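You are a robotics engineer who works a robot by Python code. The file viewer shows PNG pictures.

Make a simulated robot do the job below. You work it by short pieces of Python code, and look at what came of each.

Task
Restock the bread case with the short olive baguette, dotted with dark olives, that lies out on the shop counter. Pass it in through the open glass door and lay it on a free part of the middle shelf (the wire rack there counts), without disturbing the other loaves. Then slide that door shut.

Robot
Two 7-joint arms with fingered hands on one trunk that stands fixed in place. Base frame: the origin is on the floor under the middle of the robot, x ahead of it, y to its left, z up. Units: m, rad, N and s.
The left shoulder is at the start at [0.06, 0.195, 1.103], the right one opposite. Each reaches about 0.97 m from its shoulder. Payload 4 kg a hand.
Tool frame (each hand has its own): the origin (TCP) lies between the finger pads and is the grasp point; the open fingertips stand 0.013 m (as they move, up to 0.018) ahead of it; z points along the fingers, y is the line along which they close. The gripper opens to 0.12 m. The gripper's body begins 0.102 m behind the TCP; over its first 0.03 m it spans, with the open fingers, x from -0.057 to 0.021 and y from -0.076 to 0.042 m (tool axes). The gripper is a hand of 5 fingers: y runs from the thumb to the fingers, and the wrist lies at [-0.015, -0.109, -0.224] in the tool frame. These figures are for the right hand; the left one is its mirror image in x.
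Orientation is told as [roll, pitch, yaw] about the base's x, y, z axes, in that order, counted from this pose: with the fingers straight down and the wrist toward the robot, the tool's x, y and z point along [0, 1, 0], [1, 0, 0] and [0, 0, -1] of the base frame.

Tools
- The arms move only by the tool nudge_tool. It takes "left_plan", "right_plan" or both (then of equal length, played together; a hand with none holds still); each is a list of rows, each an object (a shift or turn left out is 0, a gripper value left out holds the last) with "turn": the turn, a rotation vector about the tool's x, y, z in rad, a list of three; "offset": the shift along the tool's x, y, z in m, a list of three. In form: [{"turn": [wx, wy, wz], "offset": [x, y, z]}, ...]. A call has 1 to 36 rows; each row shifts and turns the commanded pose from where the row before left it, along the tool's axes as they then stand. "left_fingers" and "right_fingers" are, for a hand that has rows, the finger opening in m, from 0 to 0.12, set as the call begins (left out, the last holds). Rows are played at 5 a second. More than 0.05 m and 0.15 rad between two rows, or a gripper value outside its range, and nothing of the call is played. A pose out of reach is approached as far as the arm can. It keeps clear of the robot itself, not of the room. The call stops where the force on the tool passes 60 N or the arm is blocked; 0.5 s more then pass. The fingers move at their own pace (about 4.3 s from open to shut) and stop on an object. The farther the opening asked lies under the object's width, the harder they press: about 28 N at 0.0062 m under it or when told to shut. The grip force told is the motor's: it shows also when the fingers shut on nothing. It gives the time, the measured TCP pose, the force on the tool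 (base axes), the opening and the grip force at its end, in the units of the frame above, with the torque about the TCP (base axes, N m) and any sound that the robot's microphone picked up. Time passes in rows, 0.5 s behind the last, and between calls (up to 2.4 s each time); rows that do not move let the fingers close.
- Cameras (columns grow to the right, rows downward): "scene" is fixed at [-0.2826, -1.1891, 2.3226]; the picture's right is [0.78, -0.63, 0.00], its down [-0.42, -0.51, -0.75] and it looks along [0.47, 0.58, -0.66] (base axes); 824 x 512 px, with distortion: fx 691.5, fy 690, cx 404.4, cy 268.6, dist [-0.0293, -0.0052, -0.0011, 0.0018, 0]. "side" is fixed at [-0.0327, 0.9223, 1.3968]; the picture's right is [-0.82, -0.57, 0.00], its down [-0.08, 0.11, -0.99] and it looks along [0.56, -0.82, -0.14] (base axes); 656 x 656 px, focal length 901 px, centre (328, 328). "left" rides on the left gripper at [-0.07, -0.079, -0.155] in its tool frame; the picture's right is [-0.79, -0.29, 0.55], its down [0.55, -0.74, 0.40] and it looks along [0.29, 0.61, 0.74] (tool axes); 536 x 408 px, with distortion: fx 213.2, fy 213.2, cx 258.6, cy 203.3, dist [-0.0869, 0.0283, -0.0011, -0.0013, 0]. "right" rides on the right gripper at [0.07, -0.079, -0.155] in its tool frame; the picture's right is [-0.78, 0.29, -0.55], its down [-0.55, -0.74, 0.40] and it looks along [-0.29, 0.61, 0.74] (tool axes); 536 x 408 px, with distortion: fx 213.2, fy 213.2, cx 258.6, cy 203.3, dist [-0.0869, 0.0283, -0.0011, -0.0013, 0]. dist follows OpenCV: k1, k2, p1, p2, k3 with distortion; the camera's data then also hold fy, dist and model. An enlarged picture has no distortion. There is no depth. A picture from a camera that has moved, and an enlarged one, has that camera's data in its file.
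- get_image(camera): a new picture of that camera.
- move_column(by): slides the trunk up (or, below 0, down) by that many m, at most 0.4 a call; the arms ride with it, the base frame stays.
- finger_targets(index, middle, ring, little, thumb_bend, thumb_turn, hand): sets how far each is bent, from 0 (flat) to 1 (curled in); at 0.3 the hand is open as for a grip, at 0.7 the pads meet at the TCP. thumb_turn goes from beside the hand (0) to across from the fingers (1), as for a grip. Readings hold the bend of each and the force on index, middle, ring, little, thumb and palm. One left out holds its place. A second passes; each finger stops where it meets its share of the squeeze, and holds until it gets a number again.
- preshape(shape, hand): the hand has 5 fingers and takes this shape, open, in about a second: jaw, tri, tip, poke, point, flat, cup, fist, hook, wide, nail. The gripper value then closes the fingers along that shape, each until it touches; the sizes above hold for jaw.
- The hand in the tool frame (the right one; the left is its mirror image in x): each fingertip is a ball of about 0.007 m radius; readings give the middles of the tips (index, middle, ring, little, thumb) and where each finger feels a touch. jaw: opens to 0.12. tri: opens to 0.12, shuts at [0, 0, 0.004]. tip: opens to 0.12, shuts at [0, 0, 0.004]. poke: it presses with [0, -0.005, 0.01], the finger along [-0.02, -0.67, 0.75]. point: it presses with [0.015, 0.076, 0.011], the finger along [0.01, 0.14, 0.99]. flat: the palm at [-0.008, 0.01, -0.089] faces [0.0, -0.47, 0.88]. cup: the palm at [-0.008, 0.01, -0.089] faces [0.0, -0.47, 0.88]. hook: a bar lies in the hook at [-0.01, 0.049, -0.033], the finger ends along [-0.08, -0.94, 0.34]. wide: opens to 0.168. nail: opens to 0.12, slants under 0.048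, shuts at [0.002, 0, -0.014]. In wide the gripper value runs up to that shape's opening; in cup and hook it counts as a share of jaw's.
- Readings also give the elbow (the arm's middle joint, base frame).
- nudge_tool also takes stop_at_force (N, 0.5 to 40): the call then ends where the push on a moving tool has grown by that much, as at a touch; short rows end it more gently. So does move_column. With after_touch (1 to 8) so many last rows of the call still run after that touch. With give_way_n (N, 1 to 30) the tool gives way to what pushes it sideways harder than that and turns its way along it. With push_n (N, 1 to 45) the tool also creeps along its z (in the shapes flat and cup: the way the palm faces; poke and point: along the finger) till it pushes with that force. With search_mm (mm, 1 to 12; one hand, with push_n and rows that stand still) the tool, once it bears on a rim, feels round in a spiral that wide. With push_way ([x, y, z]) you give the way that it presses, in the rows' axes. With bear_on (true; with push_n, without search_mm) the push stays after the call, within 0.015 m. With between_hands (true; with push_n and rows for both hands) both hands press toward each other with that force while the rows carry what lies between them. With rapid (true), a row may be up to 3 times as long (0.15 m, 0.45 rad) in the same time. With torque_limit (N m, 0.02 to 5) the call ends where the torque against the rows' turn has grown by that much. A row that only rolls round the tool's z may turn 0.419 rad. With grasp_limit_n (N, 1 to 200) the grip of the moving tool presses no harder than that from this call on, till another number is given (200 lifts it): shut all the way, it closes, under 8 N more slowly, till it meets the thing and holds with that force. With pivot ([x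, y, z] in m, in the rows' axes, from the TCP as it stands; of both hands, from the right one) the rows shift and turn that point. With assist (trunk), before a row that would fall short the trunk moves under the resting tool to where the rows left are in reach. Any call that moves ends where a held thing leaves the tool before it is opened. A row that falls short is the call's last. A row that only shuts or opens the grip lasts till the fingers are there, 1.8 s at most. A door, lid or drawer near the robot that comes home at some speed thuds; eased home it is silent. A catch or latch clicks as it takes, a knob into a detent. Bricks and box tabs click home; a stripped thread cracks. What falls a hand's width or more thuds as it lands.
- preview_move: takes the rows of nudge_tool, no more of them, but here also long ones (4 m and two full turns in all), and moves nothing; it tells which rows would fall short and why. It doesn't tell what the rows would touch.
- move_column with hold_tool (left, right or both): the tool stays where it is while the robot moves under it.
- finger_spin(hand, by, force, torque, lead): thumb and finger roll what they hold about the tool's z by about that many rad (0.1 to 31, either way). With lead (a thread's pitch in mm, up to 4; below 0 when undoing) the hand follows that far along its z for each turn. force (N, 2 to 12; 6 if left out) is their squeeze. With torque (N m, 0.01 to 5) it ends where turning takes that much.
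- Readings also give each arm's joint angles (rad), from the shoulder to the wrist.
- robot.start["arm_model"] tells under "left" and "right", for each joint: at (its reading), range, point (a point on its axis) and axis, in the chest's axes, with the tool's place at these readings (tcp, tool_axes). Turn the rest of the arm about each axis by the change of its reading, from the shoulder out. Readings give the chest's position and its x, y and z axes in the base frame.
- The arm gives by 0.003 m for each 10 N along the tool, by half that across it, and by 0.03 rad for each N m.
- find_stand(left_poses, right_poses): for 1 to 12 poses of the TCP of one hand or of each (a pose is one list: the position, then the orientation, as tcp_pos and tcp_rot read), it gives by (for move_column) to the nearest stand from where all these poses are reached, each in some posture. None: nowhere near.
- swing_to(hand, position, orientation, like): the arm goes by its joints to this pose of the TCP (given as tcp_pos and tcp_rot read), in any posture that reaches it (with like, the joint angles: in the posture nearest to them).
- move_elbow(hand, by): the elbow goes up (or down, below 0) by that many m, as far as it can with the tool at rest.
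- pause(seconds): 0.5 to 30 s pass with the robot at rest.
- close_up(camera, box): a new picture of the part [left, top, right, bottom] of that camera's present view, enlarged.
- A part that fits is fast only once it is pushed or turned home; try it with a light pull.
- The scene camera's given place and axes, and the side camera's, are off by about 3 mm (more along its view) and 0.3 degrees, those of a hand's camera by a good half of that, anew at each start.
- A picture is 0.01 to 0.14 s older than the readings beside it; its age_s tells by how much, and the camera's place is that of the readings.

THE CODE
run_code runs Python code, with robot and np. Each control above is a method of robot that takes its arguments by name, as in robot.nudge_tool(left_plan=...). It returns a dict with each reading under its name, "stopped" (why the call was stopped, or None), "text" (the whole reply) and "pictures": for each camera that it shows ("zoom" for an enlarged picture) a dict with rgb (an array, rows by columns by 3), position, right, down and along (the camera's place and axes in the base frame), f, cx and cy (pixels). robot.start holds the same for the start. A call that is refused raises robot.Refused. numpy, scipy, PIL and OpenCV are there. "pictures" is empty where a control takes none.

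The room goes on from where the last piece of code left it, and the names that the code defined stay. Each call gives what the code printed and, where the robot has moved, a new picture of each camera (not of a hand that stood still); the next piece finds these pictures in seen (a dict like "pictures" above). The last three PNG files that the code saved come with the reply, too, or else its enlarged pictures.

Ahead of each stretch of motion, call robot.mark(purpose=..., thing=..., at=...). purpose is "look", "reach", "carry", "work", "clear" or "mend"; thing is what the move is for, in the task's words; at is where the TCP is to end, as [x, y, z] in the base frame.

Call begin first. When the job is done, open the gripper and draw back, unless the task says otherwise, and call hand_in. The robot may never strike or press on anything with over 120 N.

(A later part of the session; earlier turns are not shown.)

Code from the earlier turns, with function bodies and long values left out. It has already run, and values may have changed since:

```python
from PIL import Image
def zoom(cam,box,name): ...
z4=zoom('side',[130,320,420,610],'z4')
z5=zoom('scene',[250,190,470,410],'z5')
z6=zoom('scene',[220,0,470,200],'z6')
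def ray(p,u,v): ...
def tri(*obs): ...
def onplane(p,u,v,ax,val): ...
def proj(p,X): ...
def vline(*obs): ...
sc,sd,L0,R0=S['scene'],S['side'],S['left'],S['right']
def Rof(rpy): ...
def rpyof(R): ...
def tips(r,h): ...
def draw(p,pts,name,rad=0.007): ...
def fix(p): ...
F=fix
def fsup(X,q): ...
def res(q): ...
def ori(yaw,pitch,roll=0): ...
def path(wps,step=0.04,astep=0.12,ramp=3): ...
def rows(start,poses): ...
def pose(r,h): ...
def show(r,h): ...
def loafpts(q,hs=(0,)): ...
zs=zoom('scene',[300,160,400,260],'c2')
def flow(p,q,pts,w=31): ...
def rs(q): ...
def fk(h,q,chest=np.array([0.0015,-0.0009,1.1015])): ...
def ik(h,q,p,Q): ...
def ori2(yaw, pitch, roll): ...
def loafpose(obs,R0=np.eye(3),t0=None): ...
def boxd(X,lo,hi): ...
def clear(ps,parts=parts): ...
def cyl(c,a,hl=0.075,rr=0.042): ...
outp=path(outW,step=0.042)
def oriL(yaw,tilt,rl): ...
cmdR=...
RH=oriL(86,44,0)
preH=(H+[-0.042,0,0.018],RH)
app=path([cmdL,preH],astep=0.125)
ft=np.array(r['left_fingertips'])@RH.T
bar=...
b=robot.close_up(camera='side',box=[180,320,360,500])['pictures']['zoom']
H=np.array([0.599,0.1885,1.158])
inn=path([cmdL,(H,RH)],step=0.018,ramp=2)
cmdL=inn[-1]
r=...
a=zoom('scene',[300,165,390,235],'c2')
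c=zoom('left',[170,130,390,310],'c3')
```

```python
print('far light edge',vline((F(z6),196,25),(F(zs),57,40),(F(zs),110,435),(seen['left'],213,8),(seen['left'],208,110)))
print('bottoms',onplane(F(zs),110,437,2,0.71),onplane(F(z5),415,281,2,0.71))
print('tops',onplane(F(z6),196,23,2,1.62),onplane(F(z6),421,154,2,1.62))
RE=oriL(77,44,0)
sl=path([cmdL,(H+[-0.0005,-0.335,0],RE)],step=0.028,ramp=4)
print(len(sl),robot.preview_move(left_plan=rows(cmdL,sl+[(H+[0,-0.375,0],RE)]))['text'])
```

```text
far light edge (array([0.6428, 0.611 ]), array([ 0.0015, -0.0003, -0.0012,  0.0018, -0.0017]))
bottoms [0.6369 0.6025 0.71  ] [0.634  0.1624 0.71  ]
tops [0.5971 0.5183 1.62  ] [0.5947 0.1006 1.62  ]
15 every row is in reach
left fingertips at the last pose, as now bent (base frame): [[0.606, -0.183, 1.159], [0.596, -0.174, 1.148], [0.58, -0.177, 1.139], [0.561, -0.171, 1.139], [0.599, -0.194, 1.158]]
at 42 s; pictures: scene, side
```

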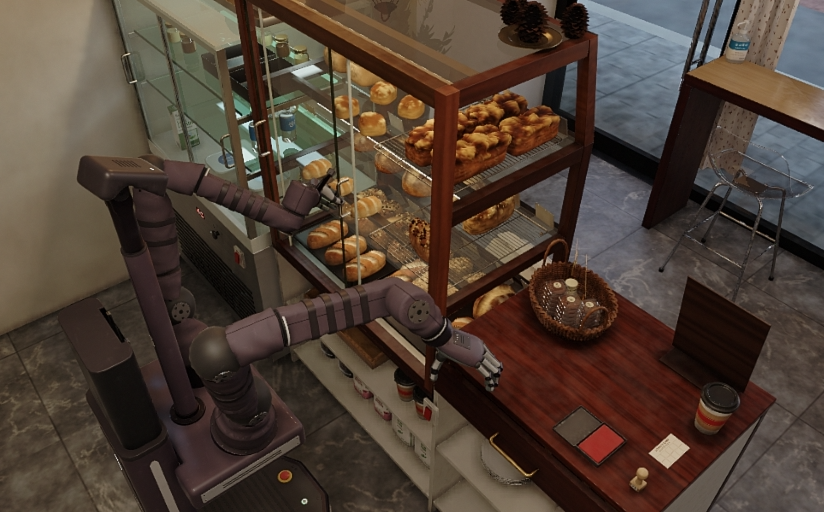

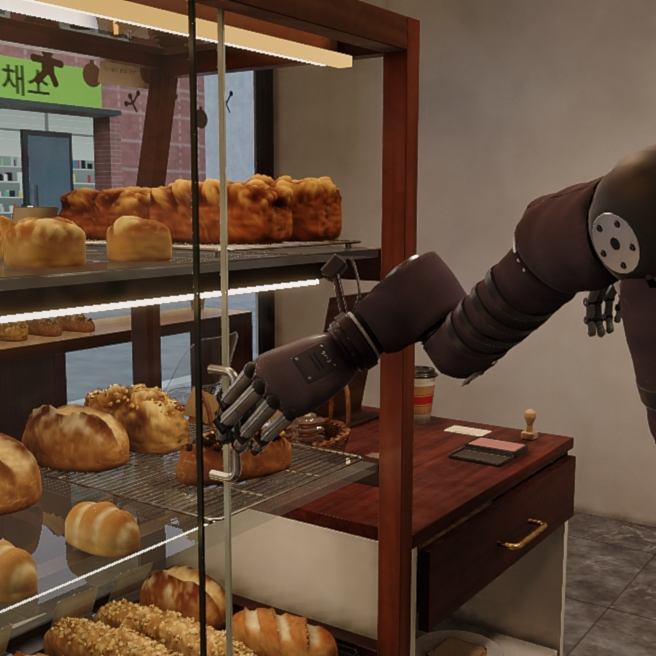

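```python
robot.mark(purpose='work',thing='glass door',at=[0.598,-0.167,1.158])
sl=path([cmdL,(H+[-0.0005,-0.33,0],RE)],step=0.025,ramp=4)
r=robot.nudge_tool(left_plan=rows(cmdL,sl));cmdL=sl[-1];show(r,'left');print(tips(r,'left'));print(r['left_fingertips'],r.get('left_touch'))
a=zoom('scene',[370,220,490,320],'c2');c=zoom('side',[320,310,480,470],'c3')
```

```text
stopped None t 46.4
  tcp_pos [0.6012, -0.1367, 1.1571]
  tcp_rot [-0.802, -0.006, 1.354]
  ft_force [3.1, 3.7, 0.0]
  ft_torque [0.07, 0.05, -0.01]
  grip_width 0.0027
  finger_force 16.0
  finger forces [7.3, 9.8, 0.0, 0.1, 11.2, 0.0]
  joint angles [-1.223, 0.707, -0.36, 1.613, -1.033, 1.278, 2.948]
  elbow [0.1581, 0.0561, 1.3654]
{'trunk travel left (down, up)': [-0.478, 0.112], 'chest position': [0.0012, -0.0017, 1.0546]}
[[ 0.6085 -0.1342  1.159 ]
 [ 0.5993 -0.1242  1.1467]
 [ 0.5836 -0.1289  1.1376]
 [ 0.5636 -0.123   1.1379]
 [ 0.6026 -0.1425  1.1558]]
[[-0.0059, 0.004, 0.0034], [0.0107, 0.0117, 0.004], [0.0272, 0.0037, 0.0], [0.0414, 0.0052, -0.0152], [-0.0009, -0.0054, 0.0028]] [[-0.0044, 0.0026, -0.0005], [0.0109, 0.0069, 0.0035], None, None, [-0.0003, -0.0019, 0.0008]]
at 46 s; pictures: scene, left, side, c2.png, c3.png
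```

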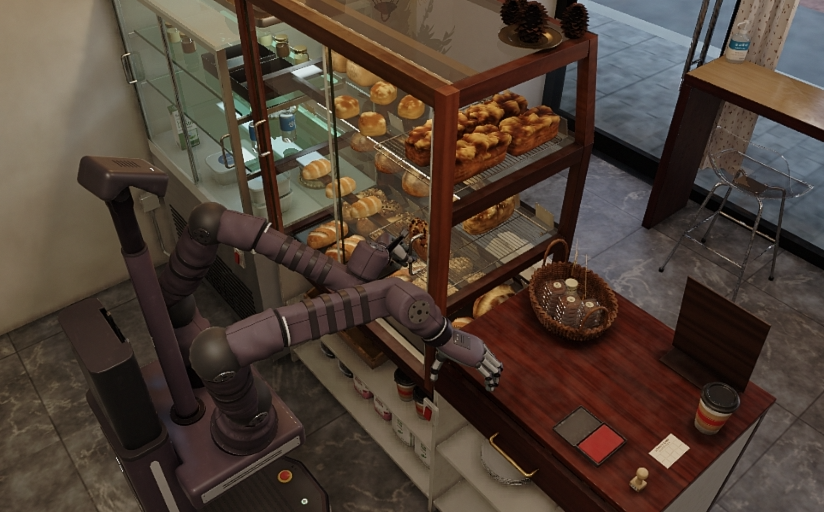

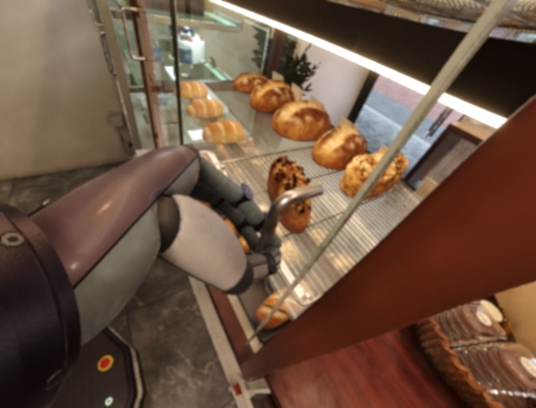

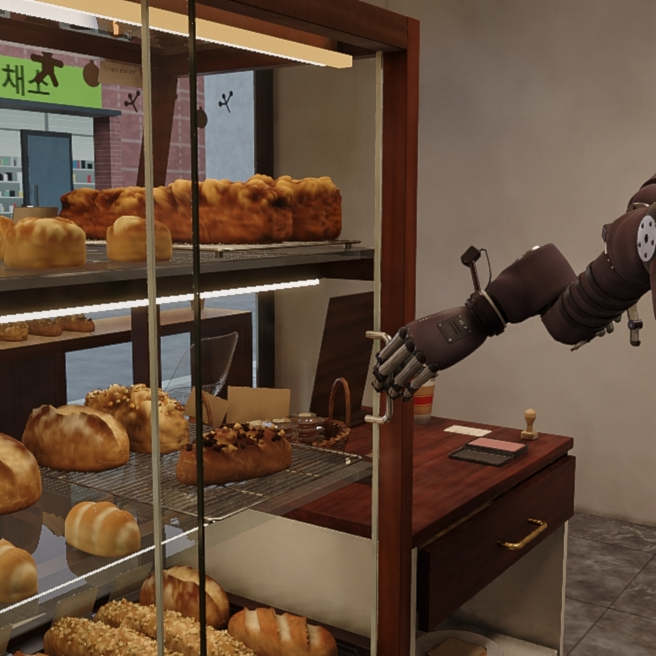

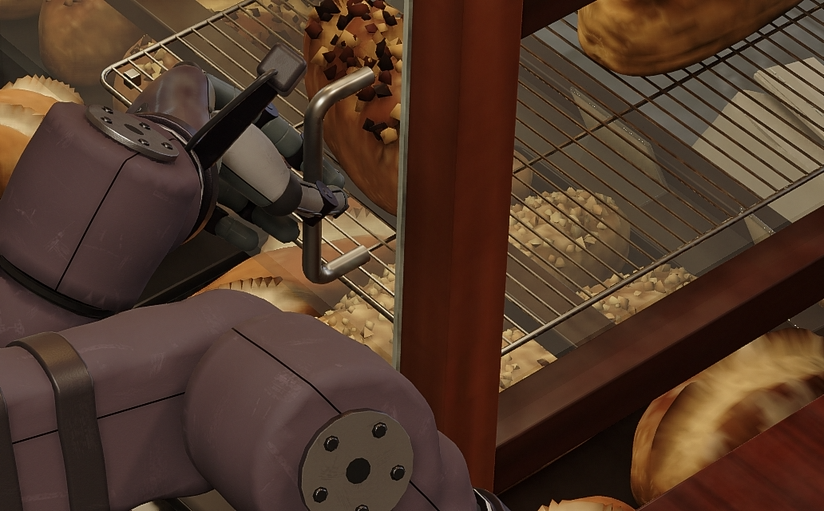

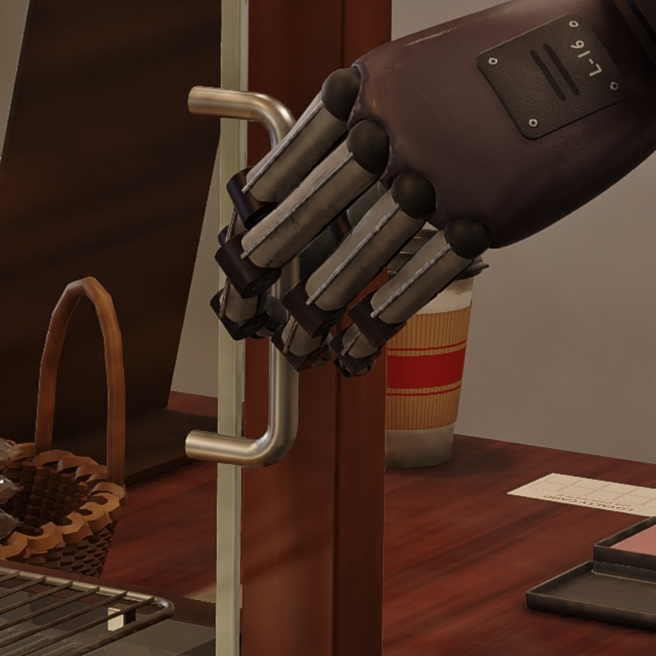

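```python
print('edge',vline((F(a),404,100),(F(c),232,200),(seen['left'],500,8),(seen['left'],262,325)))
ys=np.cumsum([0.005]*4+[0.003]*8)
hm=[(cmdL[0]+[0,-y,0],RE) for y in ys]
r=robot.nudge_tool(left_plan=rows(cmdL,hm),stop_at_force=8);show(r,'left');print(tips(r,'left'));print(r['left_fingertips'],r.get('left_touch'))
a=zoom('scene',[370,220,490,320],'c1');c=zoom('side',[320,310,480,470],'c2');e=zoom('left',[200,130,440,400],'c3')
```

```text
edge (array([ 0.6342, -0.1616]), array([-0.0005, -0.0002,  0.0004,  0.0001]))
stopped stopped in row 10 (left hand): the force on the tool changed by as much as was asked; the commanded pose now lies on the row's line, as far along as the tool got t 48.9
  tcp_pos [0.6002, -0.1631, 1.1565]
  tcp_rot [-0.798, -0.014, 1.357]
  ft_force [2.0, 2.6, -0.1]
  ft_torque [0.06, 0.03, -0.01]
  grip_width 0.0005
  finger_force 16.2
  finger forces [8.0, 10.3, 0.0, 0.0, 11.4, 0.1]
  joint angles [-1.222, 0.775, -0.339, 1.515, -1.005, 1.318, 2.92]
  elbow [0.1652, 0.0355, 1.3559]
{'trunk travel left (down, up)': [-0.477, 0.113], 'chest position': [0.0011, -0.0017, 1.0546], 'heard': 'thud', 'stopped in row 10 (left hand)': "the force on the tool changed by as much as was asked; the commanded pose now lies on the row's line, as far along as the tool got"}
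[[ 0.6084 -0.1608  1.1576]
 [ 0.5982 -0.1505  1.1462]
 [ 0.5825 -0.1552  1.1371]
 [ 0.5625 -0.1493  1.1375]
 [ 0.6006 -0.1689  1.1544]]
[[-0.006, 0.004, 0.0047], [0.0107, 0.0117, 0.004], [0.0272, 0.0037, 0.0], [0.0414, 0.0052, -0.0152], [0.0003, -0.0056, 0.0026]] [[-0.0029, 0.0031, -0.0001], [0.0108, 0.007, 0.0047], None, None, [0.0008, -0.0016, 0.0023]]
at 49 s; pictures: scene, left, side, c1.png, c2.png, c3.png
```

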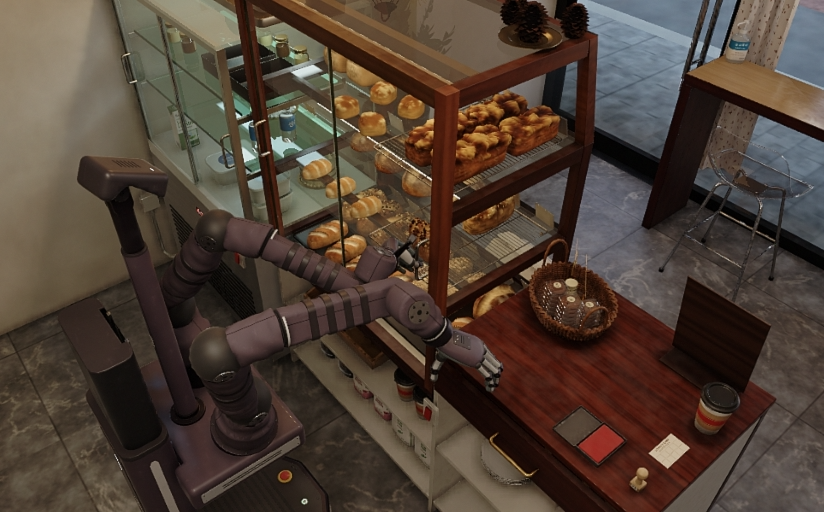

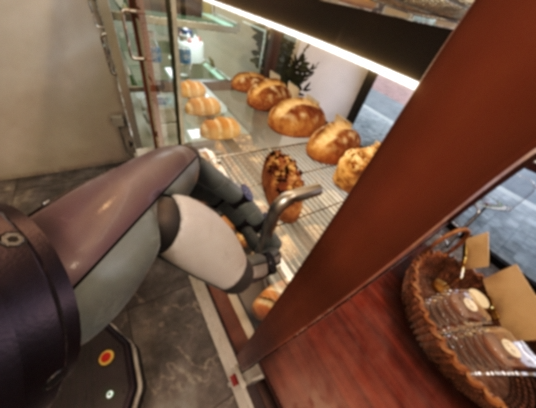

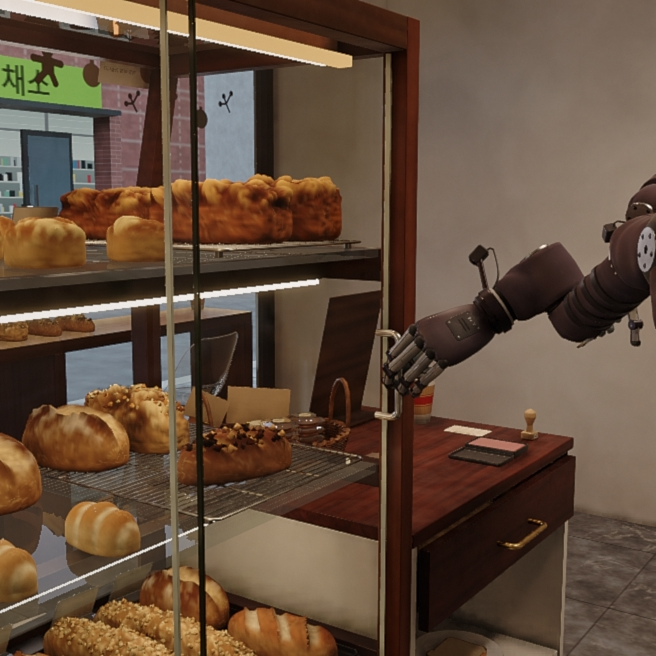

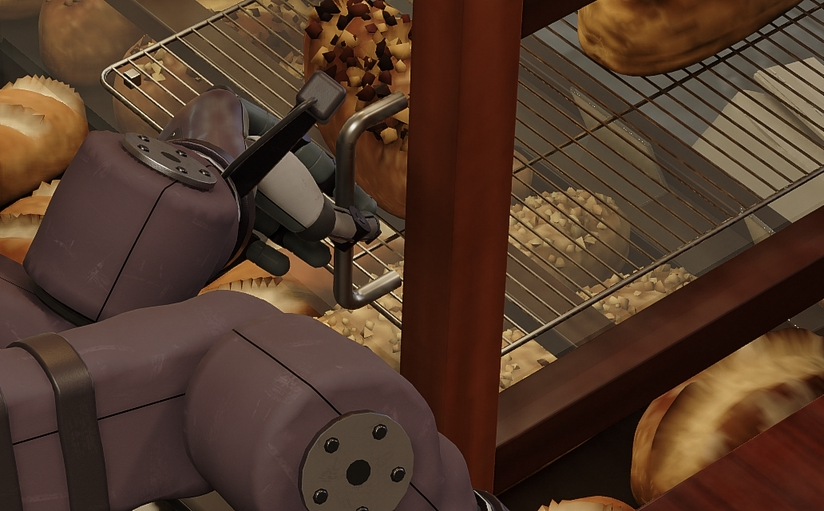

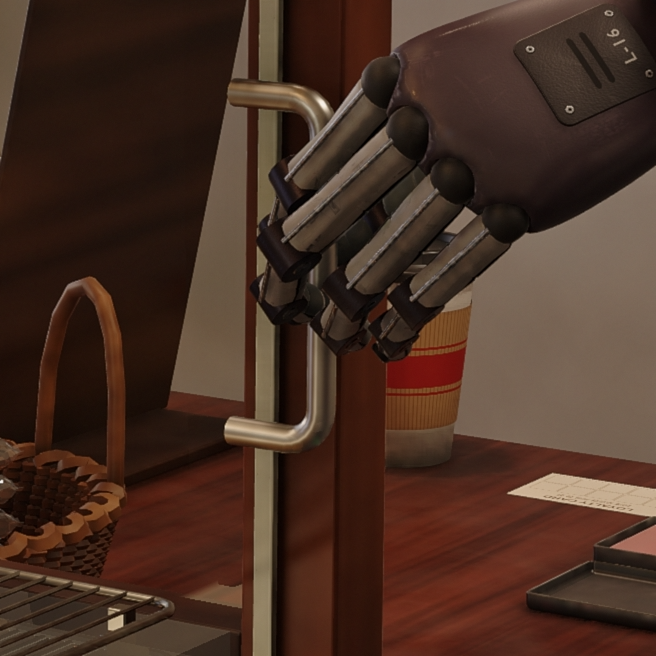

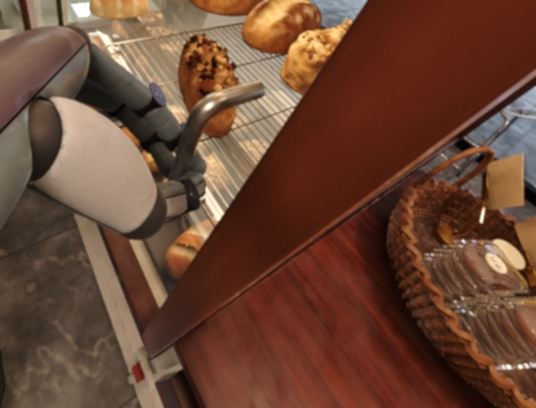

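```python
print('edge y',onplane(F(c),269,180,0,0.635))
cmdL=pose(r,'left');p0,Q0=cmdL
back=path([cmdL,(p0+[-0.045,0.011,0.012],Q0),(np.array([0.47,-0.07,1.215]),oriL(62,58,0))],step=0.03,ramp=3)
pv=robot.preview_move(left_plan=rows(cmdL,back))['text'];print(pv)
robot.mark(purpose='clear',thing='glass door handle',at=back[-1][0].tolist())
r=robot.nudge_tool(left_plan=[{}],left_fingers=0.03);show(r,'left');print(tips(r,'left'))
if pv.startswith('every') and r['left_grip_width']>0.026 and max(r['left_finger forces'])<1:
    r=robot.nudge_tool(left_plan=rows(cmdL,back),left_fingers=0.085);cmdL=back[-1];show(r,'left')
c2=zoom('side',[320,310,480,470],'c2');print('edge shift px',flow(c,c2,[(240,92),(235,430)],21))
n=robot.get_image(camera='scene')['pictures']['scene'];n2=robot.get_image(camera='side')['pictures']['side']
for nm,A_,B_ in(('c1',n,sc),('c3',n2,sd)):
    Image.fromarray(np.clip(3*np.abs(A_['rgb'].astype(int)-B_['rgb']),0,255).astype('uint8')).save(nm+'.png')
```

```text
edge y [ 0.635  -0.1874  1.1822]
every row is in reach
left fingertips at the last pose, as now bent (base frame): [[0.477, -0.07, 1.215], [0.468, -0.056, 1.206], [0.45, -0.056, 1.201], [0.433, -0.045, 1.206], [0.467, -0.076, 1.213]]
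stopped None t 50.5
  tcp_pos [0.5997, -0.1628, 1.1566]
  tcp_rot [-0.797, -0.015, 1.357]
  ft_force [-0.3, 0.0, -1.3]
  ft_torque [0.01, 0.03, 0.05]
  grip_width 0.0301
  finger_force 0.0
  finger forces [0.0, 0.0, 0.0, 0.0, 0.1, 0.0]
  joint angles [-1.222, 0.773, -0.339, 1.515, -1.005, 1.318, 2.918]
  elbow [0.1669, 0.0369, 1.3504]
{'trunk travel left (down, up)': [-0.477, 0.113], 'chest position': [0.0008, -0.002, 1.0546]}
[[ 0.6113 -0.1418  1.158 ]
 [ 0.6005 -0.1398  1.1461]
 [ 0.5862 -0.1369  1.1385]
 [ 0.5662 -0.1295  1.1373]
 [ 0.5976 -0.1856  1.1528]]
stopped None t 52.5
  tcp_pos [0.4696, -0.0697, 1.2171]
  tcp_rot [-0.572, 0.009, 1.066]
  ft_force [-0.8, -0.1, 0.4]
  ft_torque [0.01, -0.02, -0.03]
  grip_width 0.0846
  finger_force 0.0
  finger forces [0.1, 0.0, 0.0, 0.0, 0.1, 0.0]
  joint angles [-1.356, 0.227, -0.291, 1.929, -0.956, 1.375, 2.58]
  elbow [0.096, 0.2079, 1.4092]
{'trunk travel left (down, up)': [-0.477, 0.113], 'chest position': [0.001, -0.0012, 1.055]}
edge shift px [[-0.0076  0.0125]
 [ 0.0017 -0.0017]]
at 53 s; pictures: scene, left, side, c2.png, c1.png, c3.png
```

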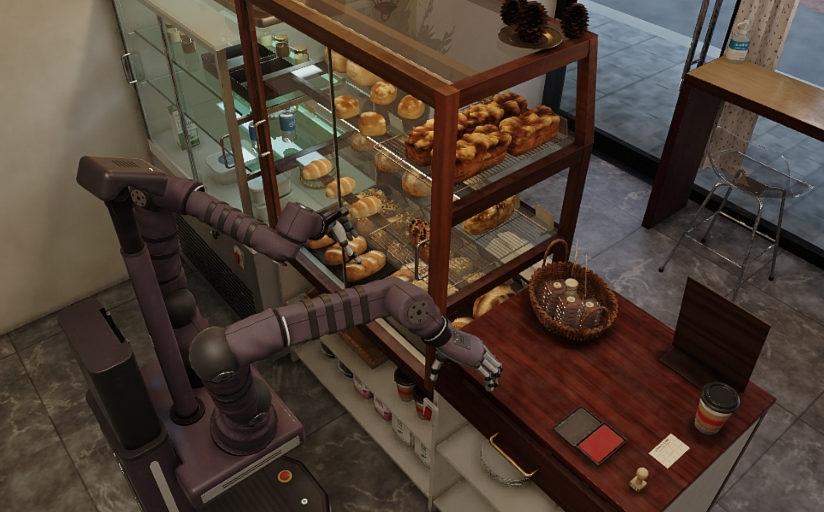

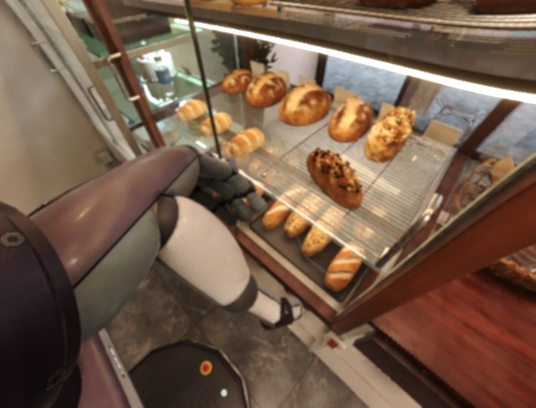

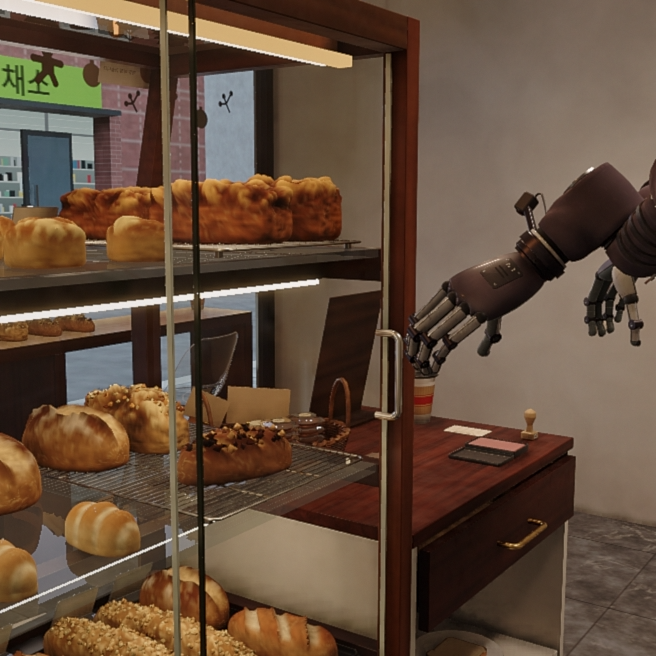

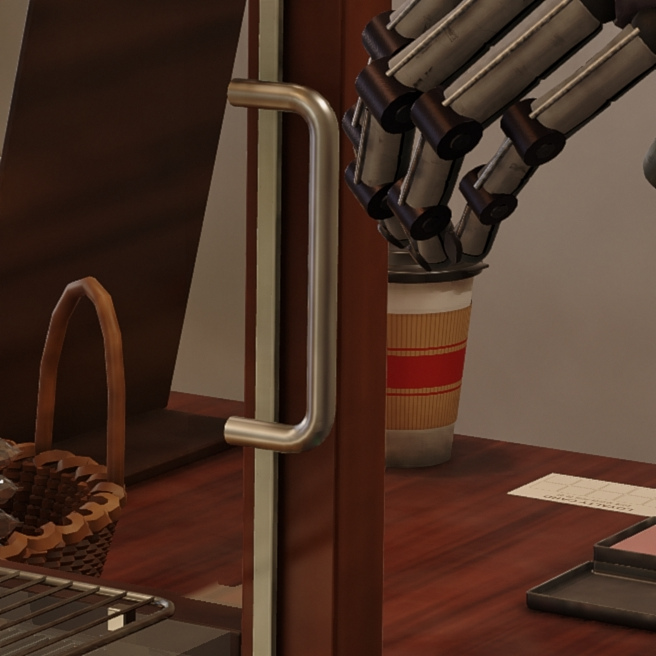

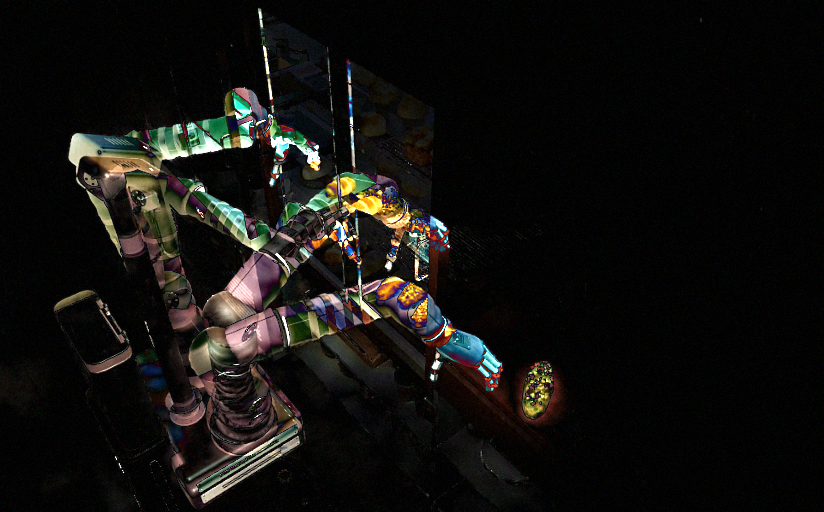

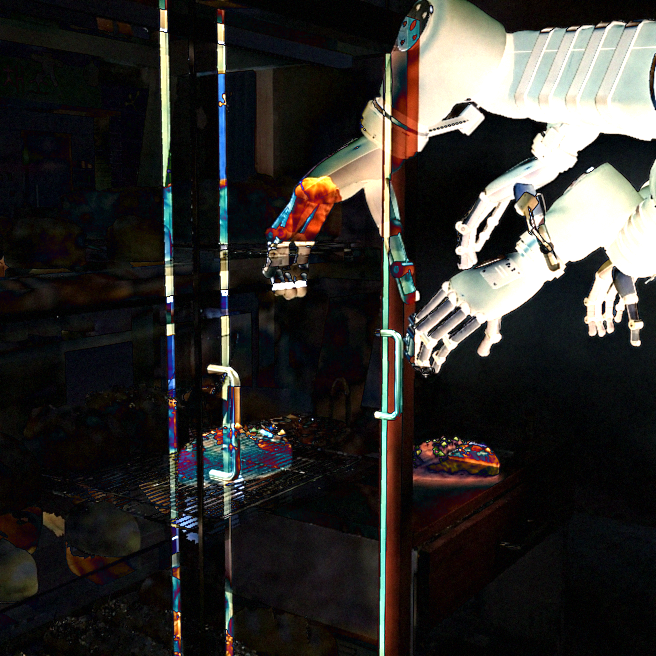

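```python
e=zoom('left',[400,140,536,260],'c1');e2=zoom('left',[270,80,470,240],'c2')
z4b=robot.close_up(camera='side',box=[130,320,420,610])['pictures']['zoom'];print('rack and loaf shift px',flow(z4,z4b,[(515,312),(495,318),(190,452),(40,170)],21))
```

```text
rack and loaf shift px [[ 0.08    0.0616]
 [ 0.046   0.0318]
 [-0.0125  0.0319]
 [ 0.0205  0.0209]]
at 53 s; pictures: c1.png, c2.png
```

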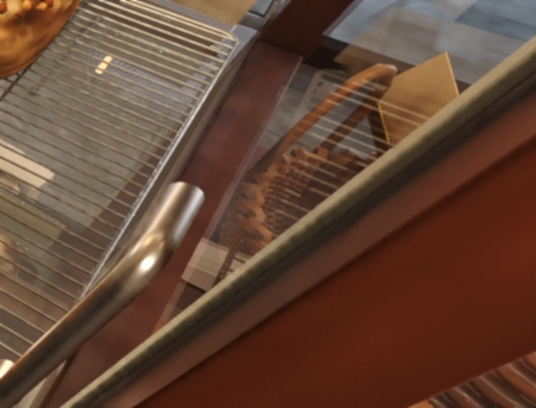

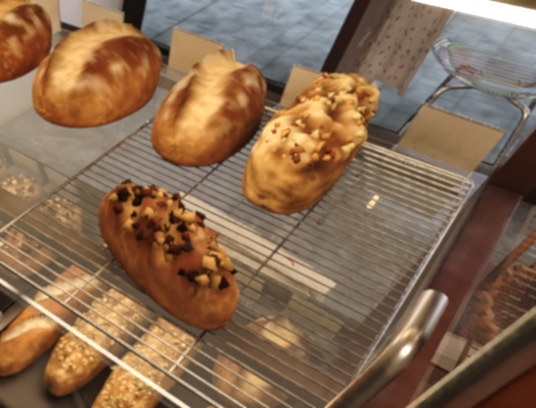

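Request:
hand_in()

```text
Handed in.
```

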